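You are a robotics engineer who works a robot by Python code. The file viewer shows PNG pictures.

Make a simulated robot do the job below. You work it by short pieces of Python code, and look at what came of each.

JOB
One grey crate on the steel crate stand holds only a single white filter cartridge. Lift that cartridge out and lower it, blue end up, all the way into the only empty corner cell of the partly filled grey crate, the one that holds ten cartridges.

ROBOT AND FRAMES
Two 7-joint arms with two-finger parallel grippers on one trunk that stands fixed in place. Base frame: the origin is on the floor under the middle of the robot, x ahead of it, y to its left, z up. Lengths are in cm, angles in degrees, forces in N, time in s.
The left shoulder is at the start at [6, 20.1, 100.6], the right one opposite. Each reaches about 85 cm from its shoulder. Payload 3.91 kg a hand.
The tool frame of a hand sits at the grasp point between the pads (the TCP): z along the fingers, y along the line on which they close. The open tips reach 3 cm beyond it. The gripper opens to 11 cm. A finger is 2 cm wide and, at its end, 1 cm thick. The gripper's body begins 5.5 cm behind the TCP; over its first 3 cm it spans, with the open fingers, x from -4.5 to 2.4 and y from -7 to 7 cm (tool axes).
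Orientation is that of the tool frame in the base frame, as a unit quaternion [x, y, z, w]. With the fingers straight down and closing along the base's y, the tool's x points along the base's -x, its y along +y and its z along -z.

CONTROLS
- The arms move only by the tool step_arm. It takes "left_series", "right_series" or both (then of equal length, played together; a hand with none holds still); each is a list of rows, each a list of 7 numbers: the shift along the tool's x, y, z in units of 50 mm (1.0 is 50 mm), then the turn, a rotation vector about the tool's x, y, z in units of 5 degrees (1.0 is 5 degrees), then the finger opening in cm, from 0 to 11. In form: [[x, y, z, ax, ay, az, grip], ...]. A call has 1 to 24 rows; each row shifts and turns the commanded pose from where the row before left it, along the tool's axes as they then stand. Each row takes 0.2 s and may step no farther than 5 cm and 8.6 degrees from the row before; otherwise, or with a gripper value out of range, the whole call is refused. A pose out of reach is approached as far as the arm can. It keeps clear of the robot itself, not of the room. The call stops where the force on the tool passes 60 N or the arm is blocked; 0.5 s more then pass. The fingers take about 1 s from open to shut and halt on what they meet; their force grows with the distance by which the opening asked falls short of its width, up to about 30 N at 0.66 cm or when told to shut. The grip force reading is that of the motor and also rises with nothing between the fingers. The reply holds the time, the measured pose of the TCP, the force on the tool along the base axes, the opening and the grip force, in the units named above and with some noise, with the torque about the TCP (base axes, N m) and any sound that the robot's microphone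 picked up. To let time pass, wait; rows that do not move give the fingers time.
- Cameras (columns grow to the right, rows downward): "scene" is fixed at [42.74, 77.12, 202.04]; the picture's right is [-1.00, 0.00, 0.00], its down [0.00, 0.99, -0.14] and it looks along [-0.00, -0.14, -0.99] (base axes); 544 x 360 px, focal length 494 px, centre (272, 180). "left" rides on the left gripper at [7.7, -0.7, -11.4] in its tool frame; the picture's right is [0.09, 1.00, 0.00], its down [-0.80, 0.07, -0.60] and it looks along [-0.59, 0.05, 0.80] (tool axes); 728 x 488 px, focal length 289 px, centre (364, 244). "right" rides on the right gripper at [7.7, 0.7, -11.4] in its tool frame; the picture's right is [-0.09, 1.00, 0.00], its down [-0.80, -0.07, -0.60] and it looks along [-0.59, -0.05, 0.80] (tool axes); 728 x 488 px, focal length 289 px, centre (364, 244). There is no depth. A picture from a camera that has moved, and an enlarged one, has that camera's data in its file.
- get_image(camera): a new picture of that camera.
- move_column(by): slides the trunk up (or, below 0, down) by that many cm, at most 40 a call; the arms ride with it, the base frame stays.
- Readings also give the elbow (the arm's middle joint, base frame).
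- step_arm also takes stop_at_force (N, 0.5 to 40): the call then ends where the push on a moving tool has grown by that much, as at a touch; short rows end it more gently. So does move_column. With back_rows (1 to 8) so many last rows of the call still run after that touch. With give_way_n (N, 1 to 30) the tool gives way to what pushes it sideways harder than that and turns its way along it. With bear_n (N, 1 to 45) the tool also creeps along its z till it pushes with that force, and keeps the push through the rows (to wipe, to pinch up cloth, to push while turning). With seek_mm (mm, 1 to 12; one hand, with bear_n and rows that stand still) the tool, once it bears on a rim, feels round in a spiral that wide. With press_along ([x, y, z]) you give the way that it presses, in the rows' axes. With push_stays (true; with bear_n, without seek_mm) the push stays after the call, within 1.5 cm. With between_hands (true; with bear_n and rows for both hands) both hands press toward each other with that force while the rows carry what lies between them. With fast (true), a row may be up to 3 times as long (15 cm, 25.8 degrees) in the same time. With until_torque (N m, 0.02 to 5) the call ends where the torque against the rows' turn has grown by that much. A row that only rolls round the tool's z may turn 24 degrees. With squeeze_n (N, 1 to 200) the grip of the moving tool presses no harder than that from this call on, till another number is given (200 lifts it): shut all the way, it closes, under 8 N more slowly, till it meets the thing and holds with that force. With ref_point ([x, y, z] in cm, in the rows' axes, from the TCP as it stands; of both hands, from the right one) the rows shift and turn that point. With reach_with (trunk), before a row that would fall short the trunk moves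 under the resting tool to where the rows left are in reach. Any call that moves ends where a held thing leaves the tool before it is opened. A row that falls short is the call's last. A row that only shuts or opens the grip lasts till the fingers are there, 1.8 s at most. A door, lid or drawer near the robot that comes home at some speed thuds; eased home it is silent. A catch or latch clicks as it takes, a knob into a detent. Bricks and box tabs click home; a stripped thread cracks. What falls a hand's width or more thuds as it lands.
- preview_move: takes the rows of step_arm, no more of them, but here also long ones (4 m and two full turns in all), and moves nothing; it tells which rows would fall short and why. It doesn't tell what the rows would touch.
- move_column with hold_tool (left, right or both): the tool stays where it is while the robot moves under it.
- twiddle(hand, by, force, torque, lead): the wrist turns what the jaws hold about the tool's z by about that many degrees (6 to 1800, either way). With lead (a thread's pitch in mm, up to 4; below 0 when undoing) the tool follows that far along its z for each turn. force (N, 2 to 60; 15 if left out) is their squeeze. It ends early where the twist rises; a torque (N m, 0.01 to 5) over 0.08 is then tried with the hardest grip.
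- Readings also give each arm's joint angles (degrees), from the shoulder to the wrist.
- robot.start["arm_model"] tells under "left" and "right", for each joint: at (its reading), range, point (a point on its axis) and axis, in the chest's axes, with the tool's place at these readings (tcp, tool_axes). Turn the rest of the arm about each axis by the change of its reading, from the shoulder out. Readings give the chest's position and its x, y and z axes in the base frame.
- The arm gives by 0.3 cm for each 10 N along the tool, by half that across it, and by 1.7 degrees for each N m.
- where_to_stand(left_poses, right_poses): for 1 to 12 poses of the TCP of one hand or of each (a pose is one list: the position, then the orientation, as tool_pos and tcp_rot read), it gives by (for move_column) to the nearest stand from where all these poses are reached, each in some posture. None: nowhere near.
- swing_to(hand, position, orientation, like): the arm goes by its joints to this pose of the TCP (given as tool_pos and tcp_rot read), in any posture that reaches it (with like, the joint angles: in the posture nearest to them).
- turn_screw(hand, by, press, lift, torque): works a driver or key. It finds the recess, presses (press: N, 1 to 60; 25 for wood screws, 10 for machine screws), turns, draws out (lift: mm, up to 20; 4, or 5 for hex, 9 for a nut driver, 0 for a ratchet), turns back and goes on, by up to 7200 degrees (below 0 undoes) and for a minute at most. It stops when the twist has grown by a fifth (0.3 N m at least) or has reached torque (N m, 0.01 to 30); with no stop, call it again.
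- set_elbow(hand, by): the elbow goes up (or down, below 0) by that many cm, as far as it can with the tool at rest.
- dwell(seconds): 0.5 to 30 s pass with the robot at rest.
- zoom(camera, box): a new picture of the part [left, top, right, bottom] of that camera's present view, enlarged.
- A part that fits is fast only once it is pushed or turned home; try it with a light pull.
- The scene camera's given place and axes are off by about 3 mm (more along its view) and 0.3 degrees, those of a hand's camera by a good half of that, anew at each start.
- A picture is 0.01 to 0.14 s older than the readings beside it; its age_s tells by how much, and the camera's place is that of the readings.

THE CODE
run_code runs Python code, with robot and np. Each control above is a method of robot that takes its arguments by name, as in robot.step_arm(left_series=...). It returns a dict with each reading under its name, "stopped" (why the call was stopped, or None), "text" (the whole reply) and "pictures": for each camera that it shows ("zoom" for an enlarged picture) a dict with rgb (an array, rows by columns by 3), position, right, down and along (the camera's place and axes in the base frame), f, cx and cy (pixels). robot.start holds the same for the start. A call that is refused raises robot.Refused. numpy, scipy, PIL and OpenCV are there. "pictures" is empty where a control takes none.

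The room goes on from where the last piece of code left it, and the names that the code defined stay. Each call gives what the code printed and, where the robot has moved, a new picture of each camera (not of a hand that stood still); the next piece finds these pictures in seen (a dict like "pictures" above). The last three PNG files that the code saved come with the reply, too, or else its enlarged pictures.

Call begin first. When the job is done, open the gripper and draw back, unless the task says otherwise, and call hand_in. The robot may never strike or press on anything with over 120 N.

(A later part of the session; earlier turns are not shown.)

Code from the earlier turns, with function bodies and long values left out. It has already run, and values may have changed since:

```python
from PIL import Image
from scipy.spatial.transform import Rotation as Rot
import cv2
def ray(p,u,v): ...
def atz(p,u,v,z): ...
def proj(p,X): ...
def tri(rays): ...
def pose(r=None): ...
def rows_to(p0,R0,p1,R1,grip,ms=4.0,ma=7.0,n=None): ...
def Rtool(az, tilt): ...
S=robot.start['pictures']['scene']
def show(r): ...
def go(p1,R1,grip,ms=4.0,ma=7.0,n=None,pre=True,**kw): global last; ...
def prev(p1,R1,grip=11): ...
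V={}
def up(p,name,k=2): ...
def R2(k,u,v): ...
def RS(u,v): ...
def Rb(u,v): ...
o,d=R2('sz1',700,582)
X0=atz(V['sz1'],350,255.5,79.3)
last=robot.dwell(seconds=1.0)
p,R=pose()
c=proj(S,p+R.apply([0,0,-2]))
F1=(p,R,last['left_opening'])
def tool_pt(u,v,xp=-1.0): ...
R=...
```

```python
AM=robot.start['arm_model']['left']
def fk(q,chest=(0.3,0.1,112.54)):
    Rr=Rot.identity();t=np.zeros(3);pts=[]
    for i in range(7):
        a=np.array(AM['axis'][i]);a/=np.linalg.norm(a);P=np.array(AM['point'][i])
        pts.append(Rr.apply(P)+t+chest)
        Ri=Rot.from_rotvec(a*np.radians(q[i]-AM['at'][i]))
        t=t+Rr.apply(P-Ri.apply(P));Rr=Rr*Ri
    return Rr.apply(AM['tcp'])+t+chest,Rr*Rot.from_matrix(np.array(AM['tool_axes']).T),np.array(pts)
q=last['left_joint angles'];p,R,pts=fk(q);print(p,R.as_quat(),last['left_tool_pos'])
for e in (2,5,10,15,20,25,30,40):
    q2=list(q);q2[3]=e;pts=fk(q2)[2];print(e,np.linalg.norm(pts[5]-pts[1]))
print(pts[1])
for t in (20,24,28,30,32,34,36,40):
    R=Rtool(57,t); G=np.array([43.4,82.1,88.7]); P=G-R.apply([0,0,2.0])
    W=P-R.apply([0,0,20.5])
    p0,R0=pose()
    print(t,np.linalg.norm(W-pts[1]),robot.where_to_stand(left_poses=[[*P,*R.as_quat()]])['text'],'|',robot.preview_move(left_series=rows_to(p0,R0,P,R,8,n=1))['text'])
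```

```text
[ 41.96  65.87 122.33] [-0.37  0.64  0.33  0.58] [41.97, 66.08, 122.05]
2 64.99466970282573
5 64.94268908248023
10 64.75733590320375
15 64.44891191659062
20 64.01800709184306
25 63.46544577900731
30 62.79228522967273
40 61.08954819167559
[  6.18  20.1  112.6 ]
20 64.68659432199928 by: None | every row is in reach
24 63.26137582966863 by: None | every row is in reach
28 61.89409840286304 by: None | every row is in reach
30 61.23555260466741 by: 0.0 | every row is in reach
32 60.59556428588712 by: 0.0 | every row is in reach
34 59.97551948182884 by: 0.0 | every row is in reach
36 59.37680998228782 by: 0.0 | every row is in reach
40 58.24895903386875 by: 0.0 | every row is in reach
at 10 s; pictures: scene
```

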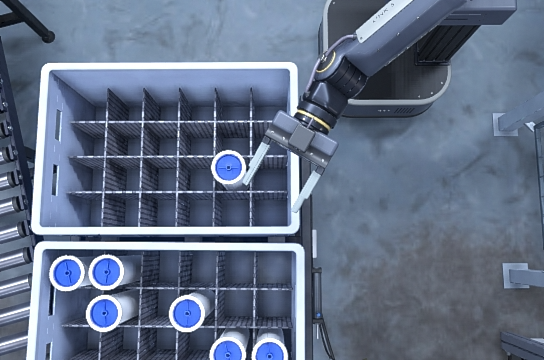

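```python
def finger_pts(w):
    P=[]
    for s in (-1,1):
        for x in (-1,1):
            for z in np.arange(-5.5,3.01,0.1):
                P.append([x,s*(w/2+(1.05 if z>0.05 else 1.45)),z])
    return np.array(P)
def clear(P,R,w,wx=37.55,wy=76.85,zr=91.4):
    X=R.apply(finger_pts(w))+P; X=X[X[:,2]<zr]
    return np.array([X[:,0].min()-wx,X[:,1].min()-wy]) if len(X) else None
for t in (22,24,28):
  for az in (45,50,55,60):
    for zt in (1.5,1.8):
        R=Rtool(az,t); T=np.array([43.5,82.2,89.1]); P=T-R.apply([0,0,zt])
        print(t,az,zt,clear(P,R,8.2),round(np.linalg.norm(P-R.apply([0,0,20.5])-pts[1]),2))
go([38,72,112],Rtool(55,26),8.2)
```

```text
22 45 1.5 [0.63 0.03] 64.56
22 45 1.8 [0.63 0.03] 64.44
22 50 1.5 [0.43 0.27] 64.4
22 50 1.8 [0.43 0.27] 64.28
22 55 1.5 [0.27 0.55] 64.31
22 55 1.8 [0.27 0.55] 64.19
22 60 1.5 [0.16 0.86] 64.29
22 60 1.8 [0.16 0.86] 64.17
24 45 1.5 [ 0.55 -0.05] 63.9
24 45 1.8 [ 0.55 -0.05] 63.77
24 50 1.5 [0.35 0.18] 63.72
24 50 1.8 [0.35 0.18] 63.59
24 55 1.5 [0.2  0.45] 63.62
24 55 1.8 [0.2  0.45] 63.49
24 60 1.5 [0.1  0.76] 63.6
24 60 1.8 [0.1  0.76] 63.46
28 45 1.5 [ 0.37 -0.23] 62.62
28 45 1.8 [ 0.37 -0.23] 62.46
28 50 1.5 [ 0.2  -0.01] 62.41
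28 50 1.8 [ 0.2  -0.01] 62.25
28 55 1.5 [0.06 0.25] 62.29
28 55 1.8 [0.06 0.25] 62.13
28 60 1.5 [-0.03  0.55] 62.26
28 60 1.8 [-0.03  0.55] 62.1
{'t': 12.6, 'stopped': None, 'left_tool_pos': [38.04, 71.96, 111.89], 'left_tcp_rot': [-0.447, 0.865, 0.103, 0.202], 'left_contact_force': [-0.3, -0.9, 0.1], 'left_torque': [0.0, -0.02, -0.02], 'left_opening': 8.19, 'left_gripper_force': 0.0, 'left_joint angles': [62.1, 23.2, 14.2, 65.7, -22.8, 50.6, 8.8], 'left_elbow': [12.33, 42.08, 137.52], 'chest position': [0.31, 0.12, 112.48]}
at 13 s; pictures: scene, left
```

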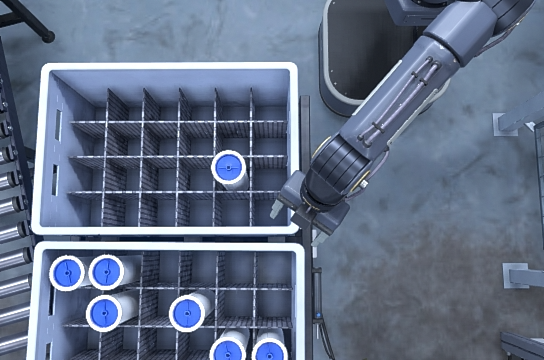

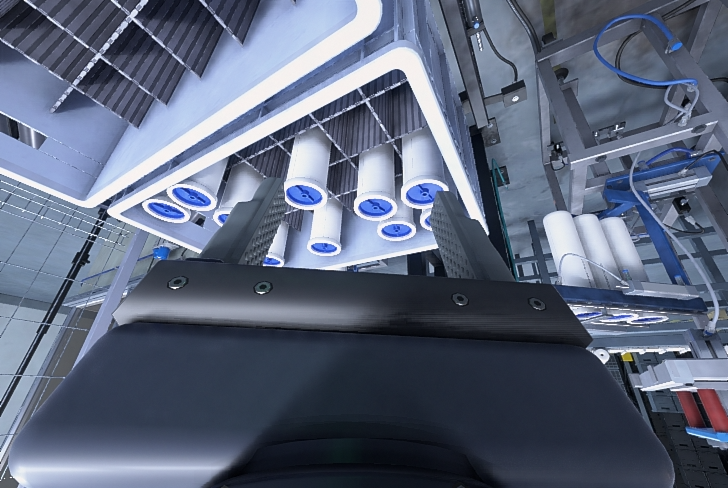

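```python
V['d']=seen['left']
V['dz']=robot.zoom(camera='left',box=[280,20,460,140])['pictures']['zoom']
go([42.8,81.3,97.5],Rtool(53,26),8.2,ms=2.5)
last=robot.dwell(seconds=0.6);show(last)
V['e']=robot.get_image(camera='left')['pictures']['left']
def overlay(p,name,k=2,lines=None):
    im=cv2.resize(p['rgb'],None,fx=k,fy=k,interpolation=cv2.INTER_CUBIC).copy()
    for a,b,col in lines:
        for s in np.linspace(0,1,25):
            X=np.array(a)*(1-s)+np.array(b)*s
            if (X-p['position'])@p['along']<1: continue
            u=proj(p,X)*k
            cv2.circle(im,(int(round(u[0])),int(round(u[1]))),1,col,-1)
    Image.fromarray(im).save(name)
L=[((37.55,76.85,91.4),(37.65,97,91.4),(255,0,0)),((37.55,76.85,91.4),(58,76.66,91.4),(255,0,0)),((47.2,76.85,79.2),(47.3,95,79.2),(0,255,0)),((37.55,86.0,79.2),(58,85.85,79.2),(0,255,0))]
overlay(V['e'],'a.png',2,L);overlay(V['dz'],'b.png',2,L)
```

```text
{'t': 14.7, 'stopped': None, 'left_tool_pos': [42.8, 81.33, 97.55], 'left_tcp_rot': [-0.437, 0.872, 0.1, 0.197], 'left_contact_force': [-0.2, 0.4, -0.3], 'left_torque': [0.02, -0.02, -0.01], 'left_opening': 8.19, 'left_gripper_force': 0.0, 'left_joint angles': [61.4, 53.9, 13.2, 33.1, -22.5, 51.7, -0.1], 'left_elbow': [18.81, 49.4, 122.93], 'chest position': [0.17, 0.2, 112.54]}
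{'t': 15.3, 'stopped': None, 'left_tool_pos': [42.82, 81.34, 97.51], 'left_tcp_rot': [-0.437, 0.872, 0.1, 0.198], 'left_contact_force': [-0.2, -0.4, -0.9], 'left_torque': [0.03, -0.01, 0.0], 'left_opening': 8.19, 'left_gripper_force': 0.2, 'left_joint angles': [61.4, 54.0, 13.1, 33.0, -22.5, 51.6, -0.1], 'left_elbow': [18.81, 49.4, 122.93], 'chest position': [0.16, 0.19, 112.54]}
at 15 s; pictures: scene, left, a.png, b.png
```

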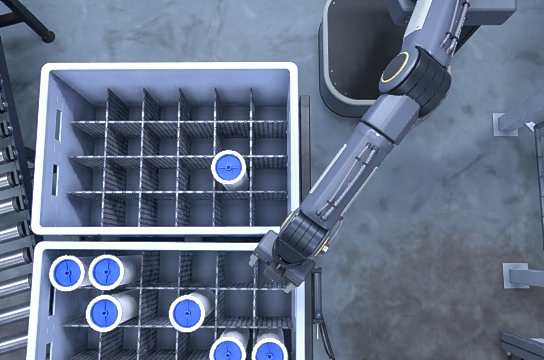

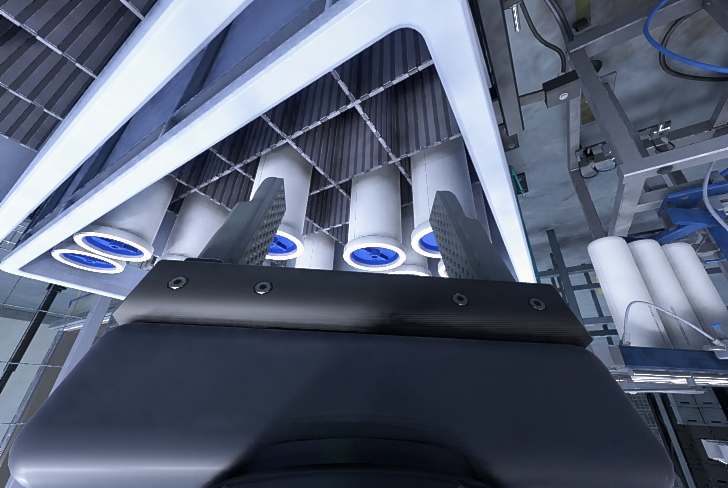

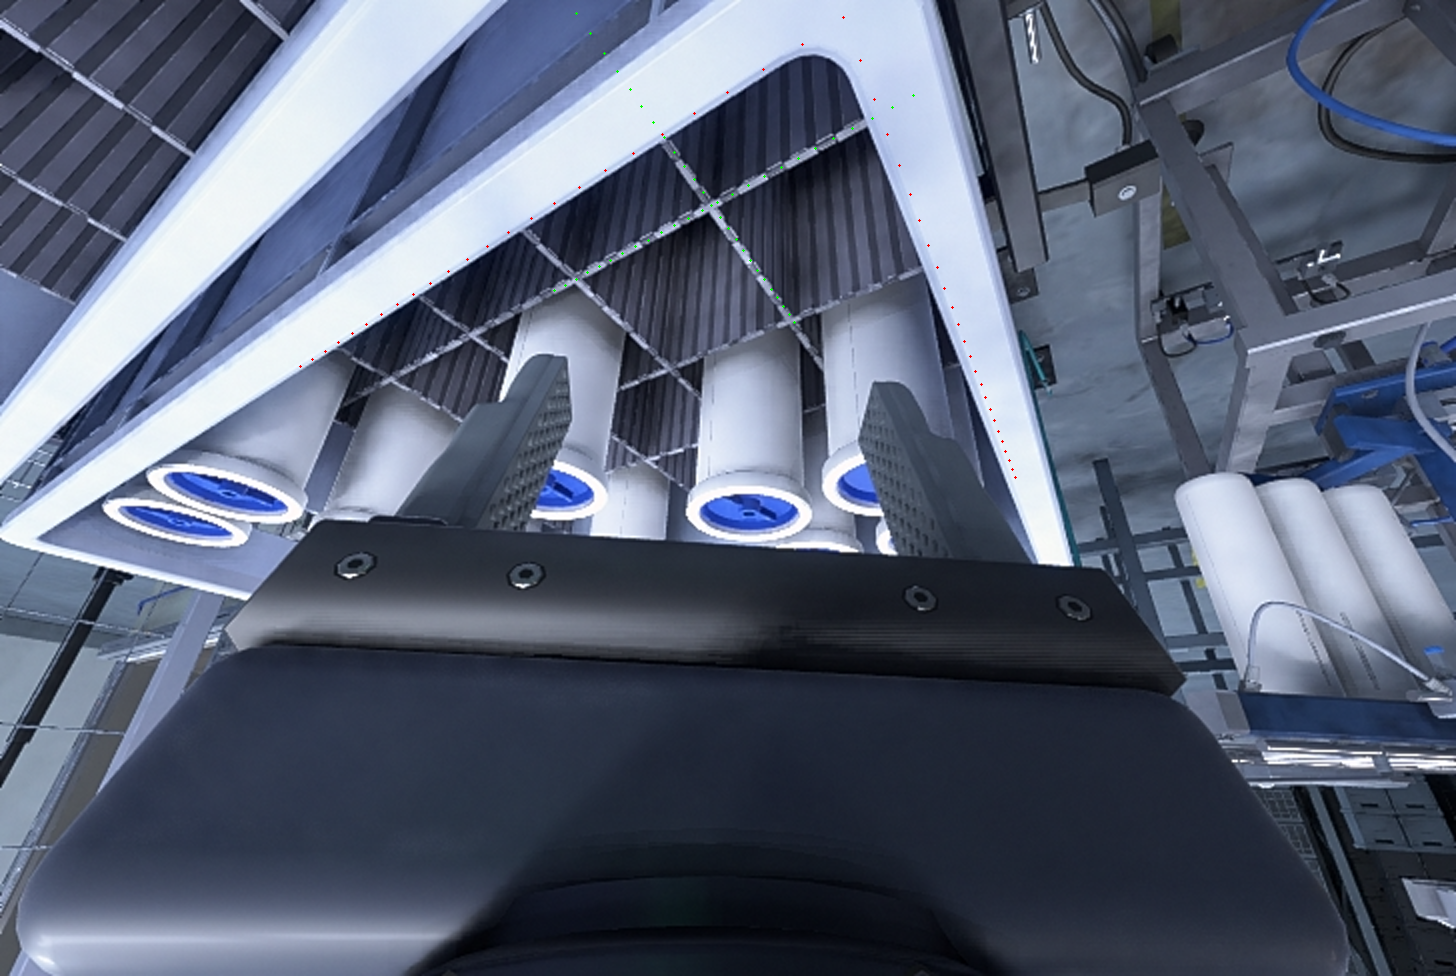

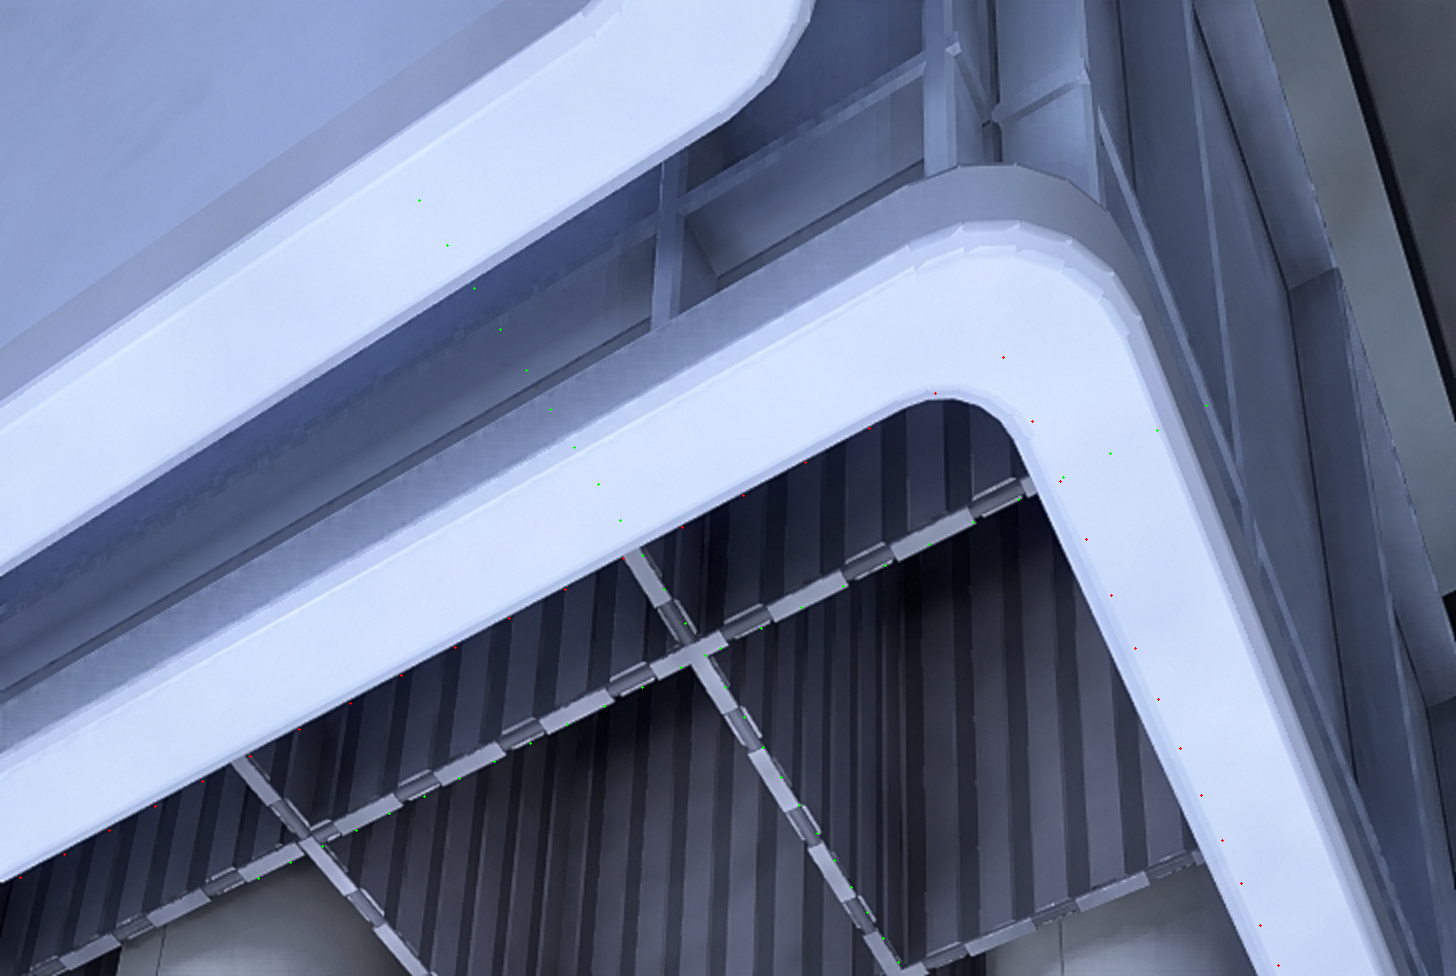

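```python
p,R=pose()
V['ez']=robot.zoom(camera='left',box=[230,130,500,310])['pictures']['zoom']
im=cv2.resize(V['ez']['rgb'],None,fx=2,fy=2,interpolation=cv2.INTER_CUBIC).copy()
for s in (-1,1):
    for x in (-1,1):
        for y in (4.095,5.095):
            for z in (3,0):
                u=proj(V['ez'],p+R.apply([x,s*y,z]))*2
                cv2.circle(im,(int(u[0]),int(u[1])),3,(255,0,0) if x>0 else (255,255,0),-1)
Image.fromarray(im).save('a.png')
for uv in [(870,125),(930,280),(1010,495),(700,113),(520,232),(300,368)]: print(atz(V['e'],uv[0]/2,uv[1]/2,91.3))
for uv in [(1040,490),(1250,965),(870,425),(240,755)]: print(atz(V['dz'],uv[0]/2,uv[1]/2,91.3))
print(tri([R2('e',710,205),R2('dz',695,652),R2('cz2',533,513)]))
print(tri([R2('e',710,205),R2('dz',695,652),R2('cz2',533,513),R2('sz2',520,551)]))
go([42,78,106],Rtool(53,22),8.2,ms=2.5)
go([48,52,104],Rtool(53,10),11,ms=3)
```

```text
[37.83 79.06 91.3 ]
[37.88 84.03 91.3 ]
[38.15 98.94 91.3 ]
[40.88 76.93 91.3 ]
[46.72 76.96 91.3 ]
[58.26 76.75 91.3 ]
[37.83 78.58 91.3 ]
[37.99 86.82 91.3 ]
[39.26 76.86 91.3 ]
[48.8  76.73 91.3 ]
(array([47.14, 85.59, 79.6 ]), [np.float64(0.07063537095177026), np.float64(0.0957639307093699), np.float64(0.06929168634659982)])
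(array([47.25, 85.94, 79.13]), [np.float64(0.08703237392337013), np.float64(0.19344901757860947), np.float64(0.04929450666287007), np.float64(0.280692002463712)])
{'t': 16.6, 'stopped': None, 'left_tool_pos': [42.0, 78.0, 105.92], 'left_tcp_rot': [-0.44, 0.877, 0.084, 0.174], 'left_contact_force': [-0.5, 0.2, -0.1], 'left_torque': [-0.01, 0.02, -0.02], 'left_opening': 8.19, 'left_gripper_force': 0.0, 'left_joint angles': [59.4, 43.0, 12.5, 38.7, -21.4, 60.6, 1.7], 'left_elbow': [17.53, 47.31, 128.65], 'chest position': [0.17, 0.19, 112.54]}
{'t': 18.9, 'stopped': None, 'left_tool_pos': [47.85, 51.89, 104.1], 'left_tcp_rot': [-0.444, 0.892, 0.042, 0.076], 'left_contact_force': [-0.6, -0.8, -0.9], 'left_torque': [0.03, 0.0, -0.01], 'left_opening': 11.02, 'left_gripper_force': 0.0, 'left_joint angles': [36.9, 28.2, 10.3, 78.8, -31.6, 57.6, 36.7], 'left_elbow': [18.73, 39.31, 137.15], 'chest position': [0.15, 0.04, 112.55]}
at 19 s; pictures: scene, left, a.png
```

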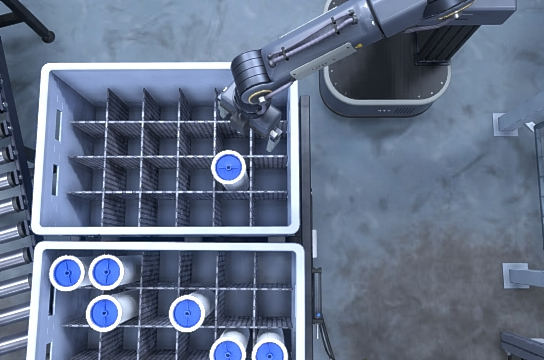

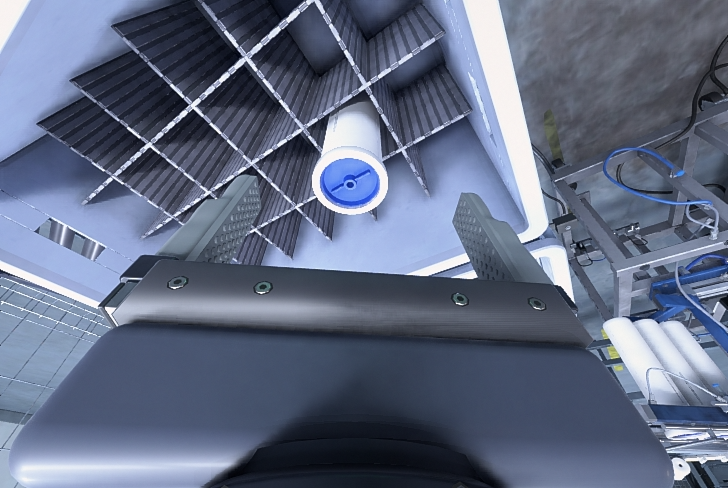

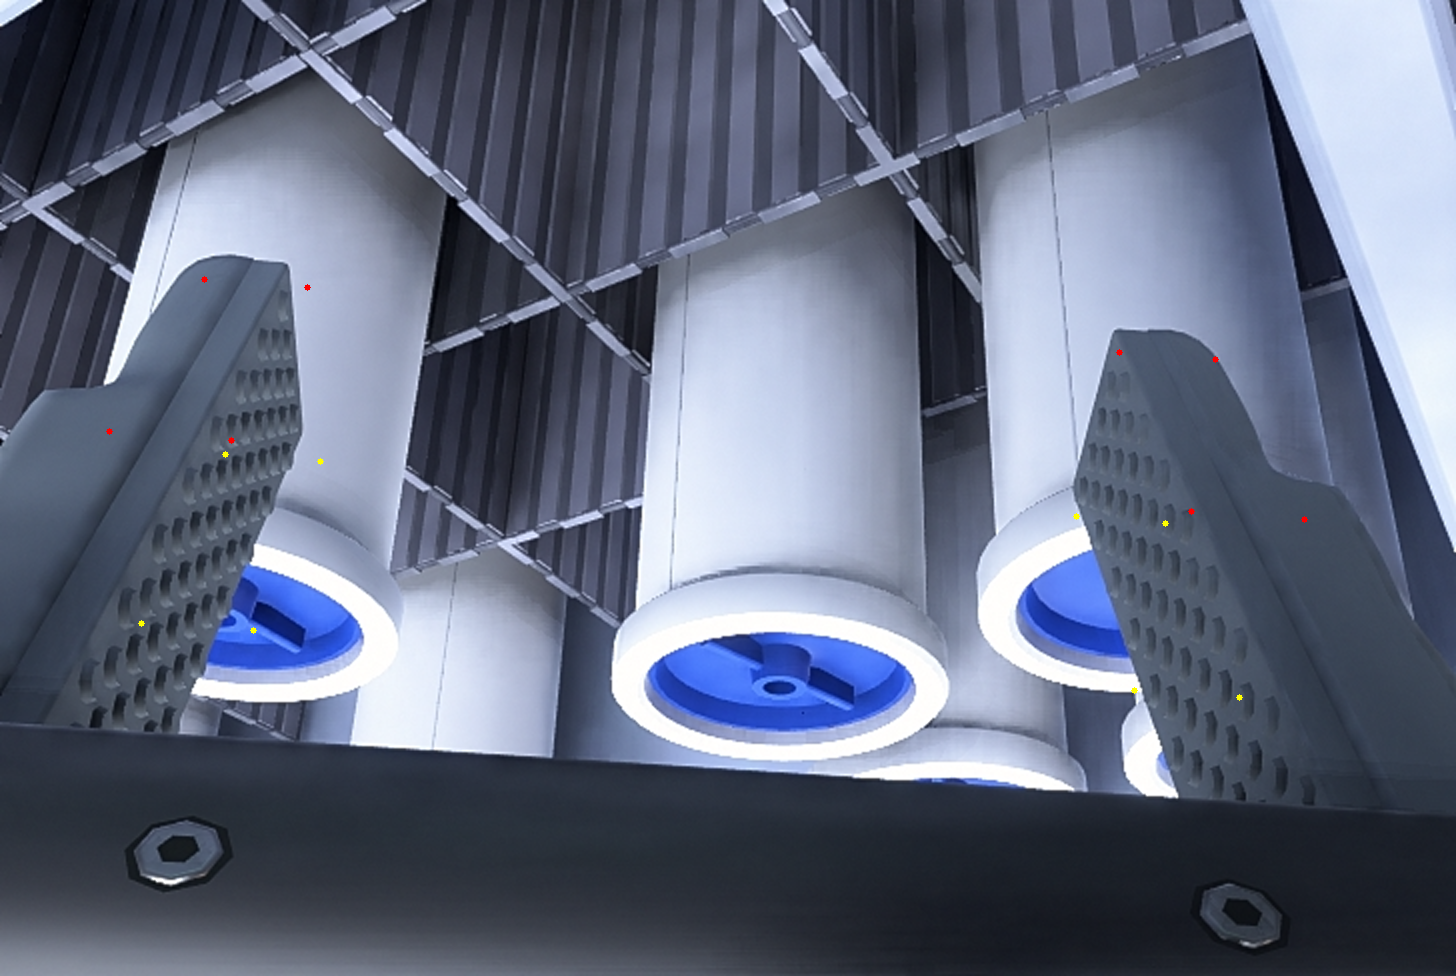

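```python
def fix(p):
    p=dict(p); p['position']=np.array(p['position'])+0.22*np.array(p['down'])+0.11*np.array(p['right']); return p
V['g']=seen['left']
V['gz']=robot.zoom(camera='left',box=[260,90,440,220])['pictures']['zoom']
up(V['gz'],'a.png')
AZ=51;TG=28
Rg=Rtool(AZ,TG)
T0=np.array([52.8,57.85,89.3])
Pg=T0-Rg.apply([0.35,0,1.0])
print(Pg)
go(Pg+np.array([0,0,2])-Rg.apply([0,0,5]),Rg,11,ms=2)
last=robot.dwell(seconds=0.6);show(last)
V['hz']=robot.zoom(camera='left',box=[220,40,500,280])['pictures']['zoom']
up(V['hz'],'b.png')
```

```text
[52.7  57.73 90.35]
{'t': 20.3, 'stopped': None, 'left_tool_pos': [51.35, 55.81, 96.74], 'left_tcp_rot': [-0.42, 0.874, 0.102, 0.22], 'left_contact_force': [-0.8, 0.4, -1.1], 'left_torque': [0.02, 0.04, 0.03], 'left_opening': 11.02, 'left_gripper_force': 0.0, 'left_joint angles': [32.1, 35.3, -1.8, 85.0, -49.4, 28.0, 52.7], 'left_elbow': [22.76, 39.56, 134.88], 'chest position': [0.17, 0.05, 112.55]}
{'t': 20.9, 'stopped': None, 'left_tool_pos': [51.25, 55.86, 96.68], 'left_tcp_rot': [-0.419, 0.875, 0.101, 0.22], 'left_contact_force': [-0.2, 1.0, -1.0], 'left_torque': [-0.01, 0.0, 0.0], 'left_opening': 11.02, 'left_gripper_force': 0.1, 'left_joint angles': [32.2, 35.4, -1.7, 84.8, -49.3, 28.1, 52.5], 'left_elbow': [22.76, 39.56, 134.88], 'chest position': [0.17, 0.05, 112.55]}
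at 21 s; pictures: scene, left, a.png, b.png
```

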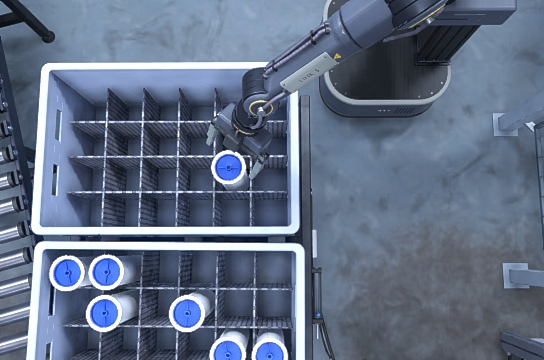

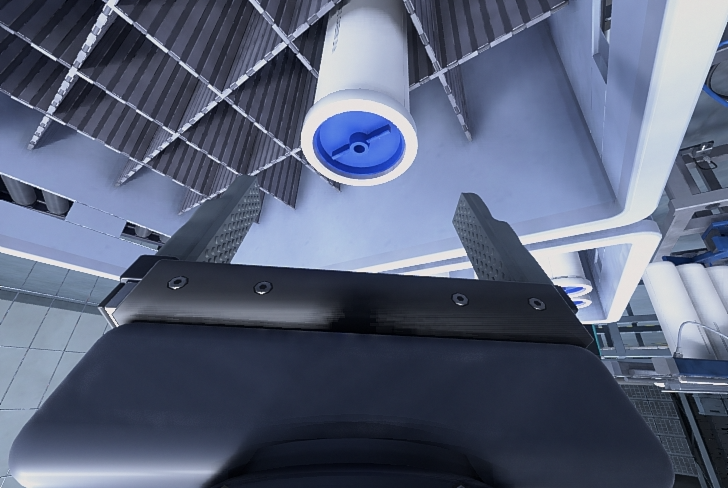

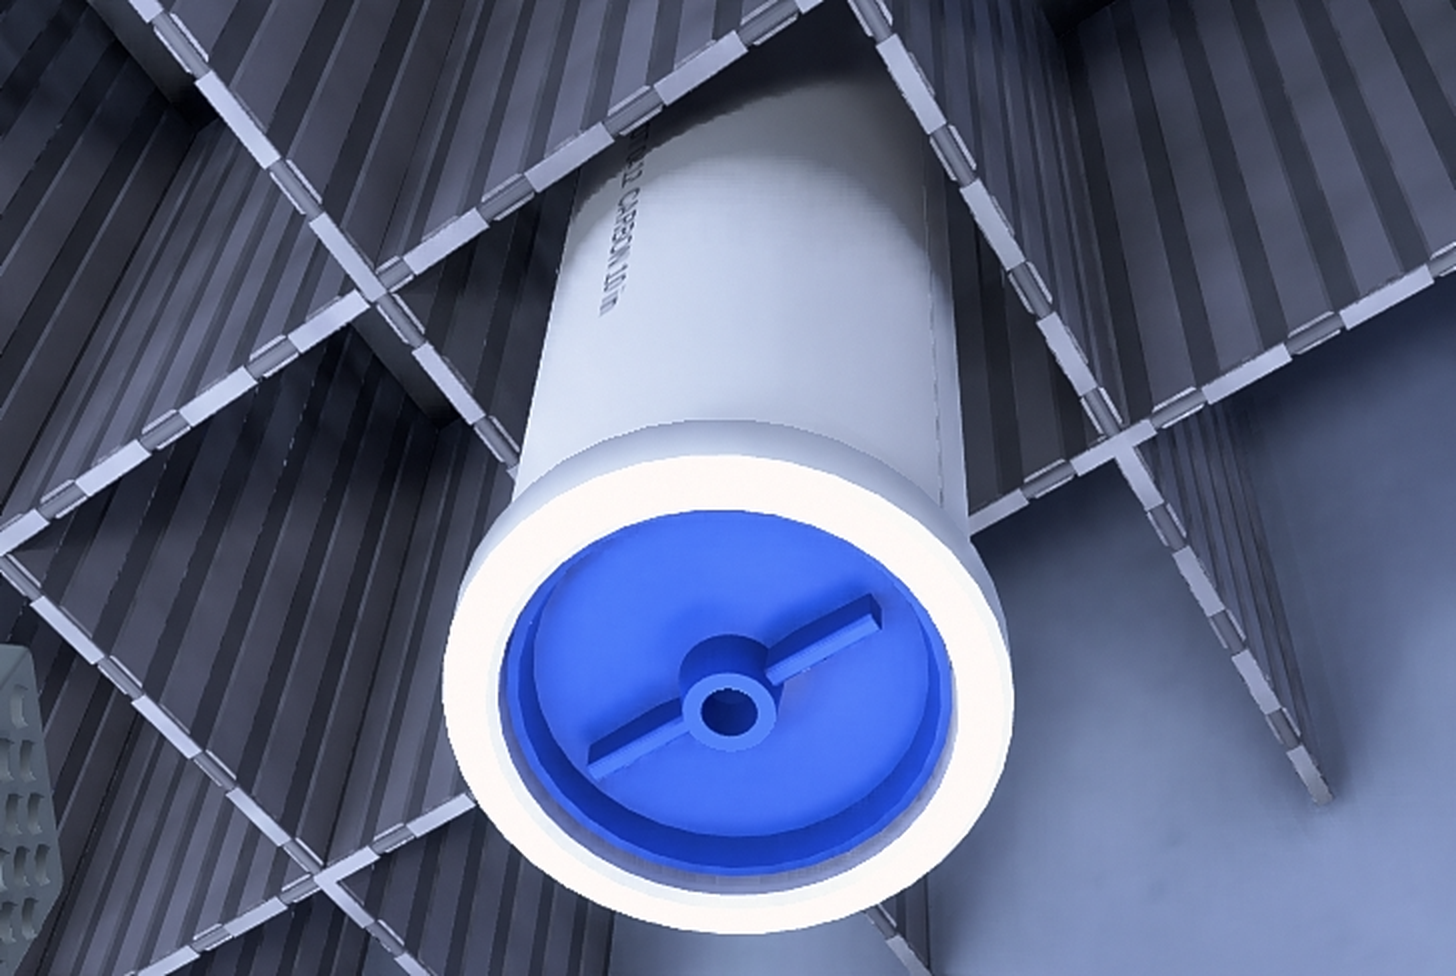

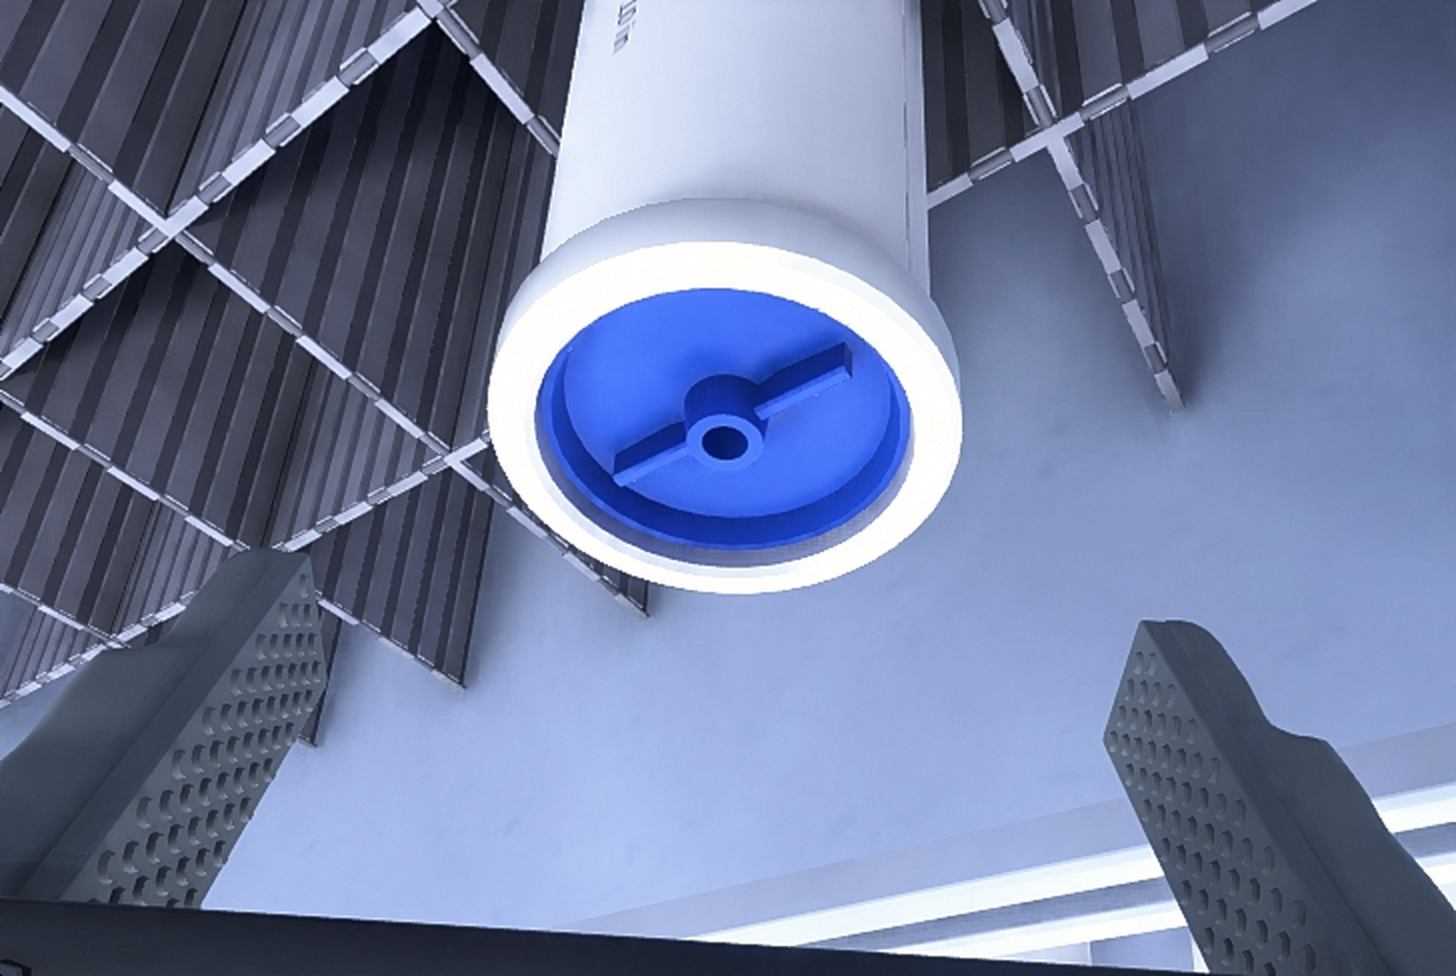

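```python
def RF(k,u,v): return ray(fix(V[k]),u/2,v/2)
print(tri([RF('gz',729,712),RF('hz',725,441),RF('cz1',650,658)]))
print(tri([RF('gz',729,712),RF('hz',725,441),RF('cz1',650,658),R2('sz1',351,290)]))
print(tri([RF('hz',725,441),R2('sz1',351,290)]))
def circ(p,C,r,axis=(0,0,1),n=72):
    a=np.array(axis,float);a/=np.linalg.norm(a);e1=np.cross(a,[1,0,0]);e1/=np.linalg.norm(e1);e2=np.cross(a,e1)
    return np.array([proj(p,np.array(C)+r*(np.cos(t)*e1+np.sin(t)*e2)) for t in np.linspace(0,2*np.pi,n,endpoint=False)])
def draw(p,name,sets,k=2):
    im=cv2.resize(p['rgb'],None,fx=k,fy=k,interpolation=cv2.INTER_CUBIC).copy()
    for U,col in sets:
        for u in U*k: cv2.circle(im,(int(round(u[0])),int(round(u[1]))),2,col,-1)
    Image.fromarray(im).save(name)
C=tri([RF('gz',729,712),RF('hz',725,441),RF('cz1',650,658),R2('sz1',351,290)])[0]
ph=fix(V['hz'])
draw(ph,'a.png',[(circ(ph,C,3.9),(255,0,0)),(circ(ph,C-[0,0,1.1],3.9),(0,200,0)),(circ(ph,C-[0,0,8],3.45),(255,120,0))])
print(tri([RF('gz',1122,440),RF('hz',1052,138),RF('cz1',1078,472),R2('sz1',551,511)]))
print(tri([RF('e',710,205),RF('dz',695,652),RF('cz2',533,513),R2('sz2',520,551)]))
```

```text
(array([53.2 , 57.95, 88.97]), [np.float64(0.05790398493578285), np.float64(0.07387858143865442), np.float64(0.10045440324462421)])
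(array([52.94, 57.79, 89.32]), [np.float64(0.17167444863211684), np.float64(0.12175772053759004), np.float64(0.14603607343590158), np.float64(0.20589698690350494)])
(array([52.85, 57.73, 89.39]), [np.float64(0.1516144708850277), np.float64(0.1516144708850355)])
(array([48.3 , 62.33, 79.29]), [np.float64(0.19411695105623367), np.float64(0.32480797949591245), np.float64(0.181258654563015), np.float64(0.30090173065410186)])
(array([47.17, 85.96, 79.5 ]), [np.float64(0.047383976364621855), np.float64(0.1528630121019463), np.float64(0.03252869873511554), np.float64(0.19604674766027208)])
at 21 s; pictures: a.png
```

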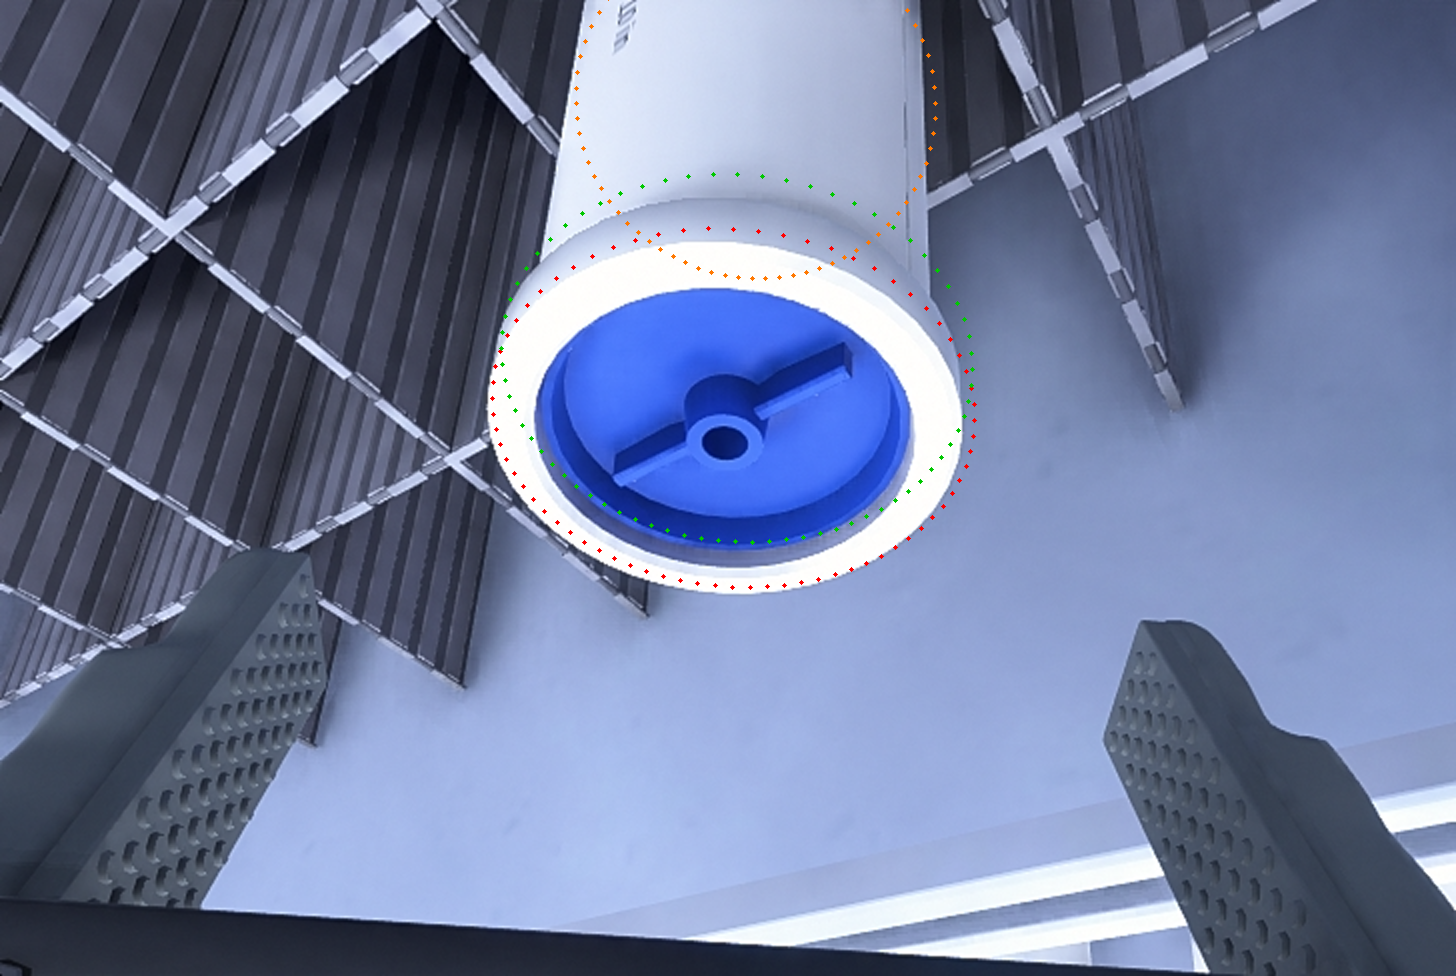

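```python
Fc=np.array([53.1,57.85,88.8])
Pg=Fc-Rg.apply([0.25,0,1.2]);print(Pg)
go(Pg,Rg,10,ms=0.7,stop_at_force=6)
last=robot.dwell(seconds=0.8);show(last)
V['iz']=robot.zoom(camera='left',box=[200,80,520,300])['pictures']['zoom']
V['is']=robot.zoom(camera='scene',box=[180,130,290,205])['pictures']['zoom']
ph=fix(V['iz']);T0=np.array([53.1,57.85,89.25])
draw(ph,'a.png',[(circ(ph,T0,3.85),(255,0,0))]);up(V['is'],'b.png')
```

```text
[52.88 57.58 89.98]
{'t': 24.1, 'stopped': None, 'left_tool_pos': [52.84, 57.6, 89.99], 'left_tcp_rot': [-0.418, 0.875, 0.105, 0.22], 'left_contact_force': [0.0, -0.8, -0.4], 'left_torque': [-0.01, 0.04, 0.0], 'left_opening': 10.01, 'left_gripper_force': 0.0, 'left_joint angles': [33.0, 45.9, -5.0, 78.2, -50.5, 22.9, 54.3], 'left_elbow': [26.06, 40.49, 129.99], 'chest position': [0.18, 0.06, 112.55]}
{'t': 24.9, 'stopped': None, 'left_tool_pos': [52.84, 57.58, 89.99], 'left_tcp_rot': [-0.418, 0.875, 0.105, 0.22], 'left_contact_force': [0.9, -0.2, -0.5], 'left_torque': [-0.02, 0.0, 0.02], 'left_opening': 10.01, 'left_gripper_force': 0.1, 'left_joint angles': [33.0, 45.9, -5.0, 78.3, -50.6, 22.8, 54.3], 'left_elbow': [26.06, 40.49, 129.99], 'chest position': [0.18, 0.06, 112.55]}
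at 25 s; pictures: scene, left, a.png, b.png
```

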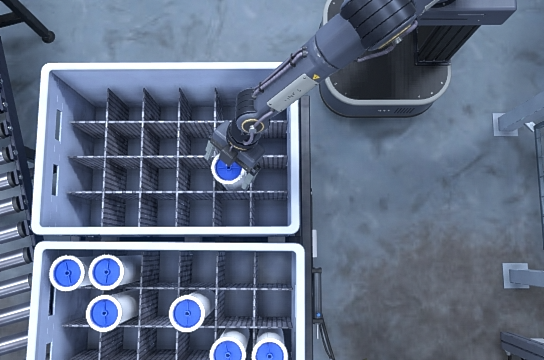

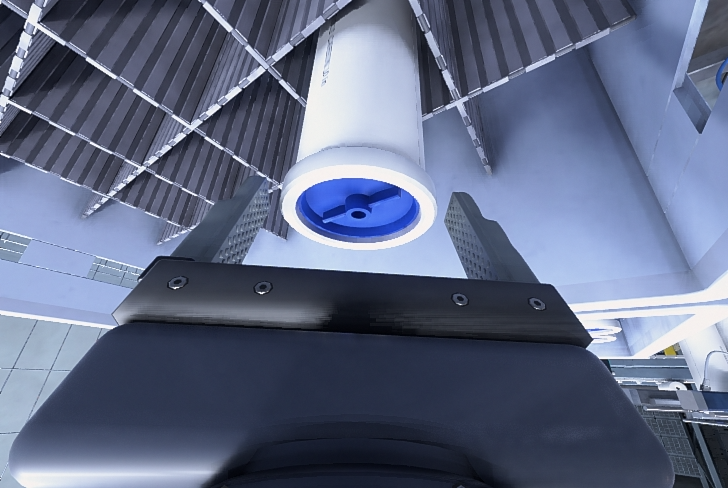

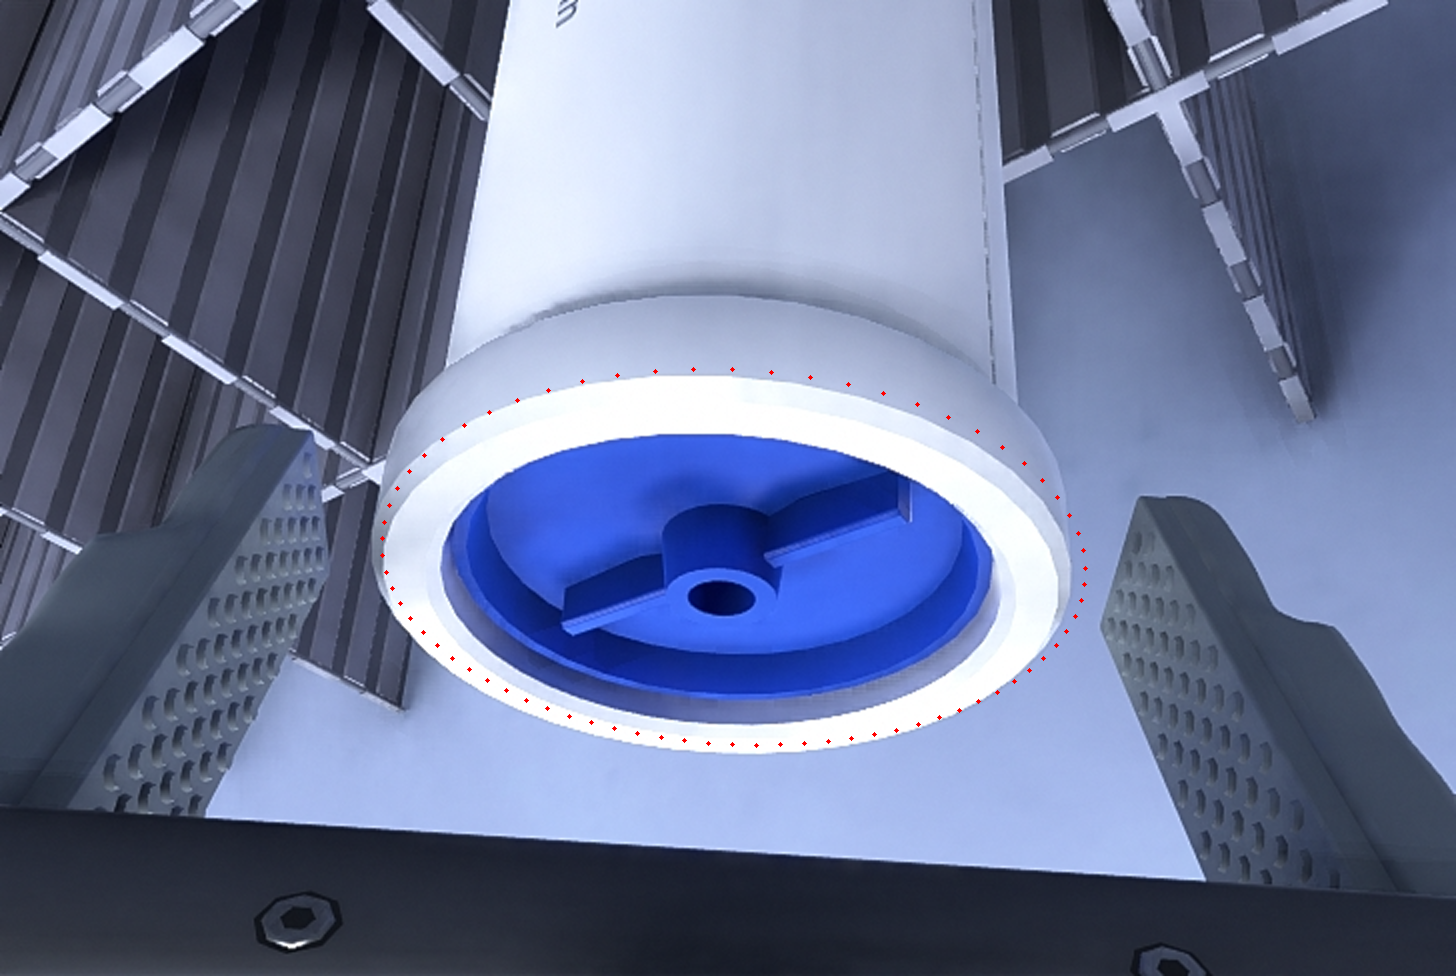

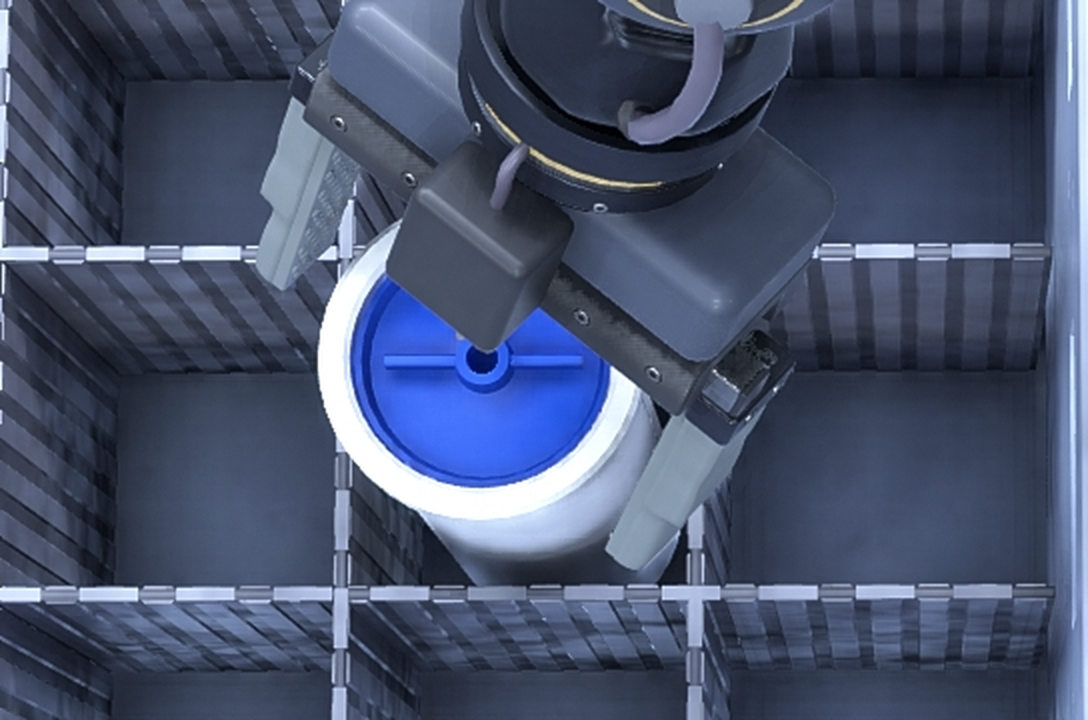

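```python
last=robot.dwell(seconds=1.5);F0=np.array(last['left_contact_force']);print(F0,last['left_torque'])
last=robot.step_arm(left_series=[[0,0,0,0,0,0,g] for g in (9.3,8.7,8.3,8.0,7.7,7.4,7.0,6.5,6.0,6.0,6.0)]);show(last)
last=robot.dwell(seconds=0.8);show(last)
Pgrasp,Rgrasp=pose()
V['jz']=robot.zoom(camera='left',box=[200,0,520,290])['pictures']['zoom']
go(Pgrasp+[0,0,2.5],Rg,0,ms=0.4)
last=robot.dwell(seconds=1.5);show(last);print(last['text'])
V['kz']=robot.zoom(camera='left',box=[200,0,520,290])['pictures']['zoom']
```

```text
[ 0.  -0.8 -0.4] [-0.02, 0.01, -0.02]
{'t': 30.2, 'stopped': None, 'left_tool_pos': [52.84, 57.59, 90.0], 'left_tcp_rot': [-0.417, 0.876, 0.107, 0.217], 'left_contact_force': [0.4, 0.3, 0.5], 'left_torque': [0.01, -0.05, -0.01], 'left_opening': 7.87, 'left_gripper_force': 29.5, 'left_joint angles': [33.0, 46.0, -4.8, 77.9, -50.3, 23.3, 53.9], 'left_elbow': [26.19, 40.73, 130.27], 'chest position': [0.19, 0.07, 112.55]}
{'t': 31.0, 'stopped': None, 'left_tool_pos': [52.84, 57.59, 90.0], 'left_tcp_rot': [-0.417, 0.876, 0.107, 0.217], 'left_contact_force': [-0.7, 0.0, -0.8], 'left_torque': [0.01, -0.05, -0.02], 'left_opening': 7.87, 'left_gripper_force': 29.7, 'left_joint angles': [33.0, 46.0, -4.8, 77.9, -50.3, 23.3, 53.9], 'left_elbow': [26.19, 40.73, 130.27], 'chest position': [0.19, 0.07, 112.55]}
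{'t': 32.9, 'stopped': None, 'left_tool_pos': [52.76, 57.55, 92.55], 'left_tcp_rot': [-0.418, 0.875, 0.104, 0.219], 'left_contact_force': [-0.2, 0.4, -3.0], 'left_torque': [-0.01, 0.0, 0.03], 'left_opening': 7.87, 'left_gripper_force': 30.1, 'left_joint angles': [34.5, 42.7, -1.1, 78.8, -50.9, 26.4, 52.9], 'left_elbow': [24.95, 40.92, 131.66], 'chest position': [0.19, 0.09, 112.57]}
{'t': 34.4, 'stopped': None, 'left_tool_pos': [52.8, 57.51, 92.54], 'left_tcp_rot': [-0.418, 0.876, 0.102, 0.22], 'left_contact_force': [-0.4, 0.6, -3.8], 'left_torque': [-0.01, 0.02, -0.01], 'left_opening': 7.87, 'left_gripper_force': 29.6, 'left_joint angles': [34.5, 42.7, -1.1, 78.8, -50.9, 26.4, 52.9], 'left_elbow': [24.95, 40.92, 131.66], 'chest position': [0.2, 0.08, 112.57]}
t: 34.4
left_tool_pos: [52.8, 57.51, 92.54]
left_tcp_rot: [-0.418, 0.876, 0.102, 0.22]
left_contact_force: [-0.4, 0.6, -3.8]
left_mean force: [-0.09, -0.01, -3.27]
left_torque: [-0.01, 0.02, -0.01]
left_opening: 7.87
left_gripper_force: 29.6
left_joint angles: [34.5, 42.7, -1.1, 78.8, -50.9, 26.4, 52.9]
left_elbow: [24.95, 40.92, 131.66]
right_tool_pos: [44.24, 5.68, 104.43]
right_tcp_rot: [0.0, 1.0, -0.002, -0.001]
right_contact_force: [0.1, -0.1, -0.1]
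right_mean force: [-0.07, -0.24, 0.21]
right_torque: [-0.04, 0.0, -0.01]
right_opening: 10.99
right_gripper_force: 0.0
right_joint angles: [-42.8, 45.8, -9.5, 86.3, -10.9, 60.5, 41.9]
right_elbow: [23.63, -12.91, 140.12]
trunk travel left (down, up): [-57.0, 2.0]
chest position: [0.2, 0.08, 112.57]
chest axes: [[1.0, 0.0, -0.0023], [0.0, 1.0, -0.0017], [0.0023, 0.0017, 1.0]]
at 34 s; pictures: scene, left, 077_zoom.png, 080_zoom.png
```

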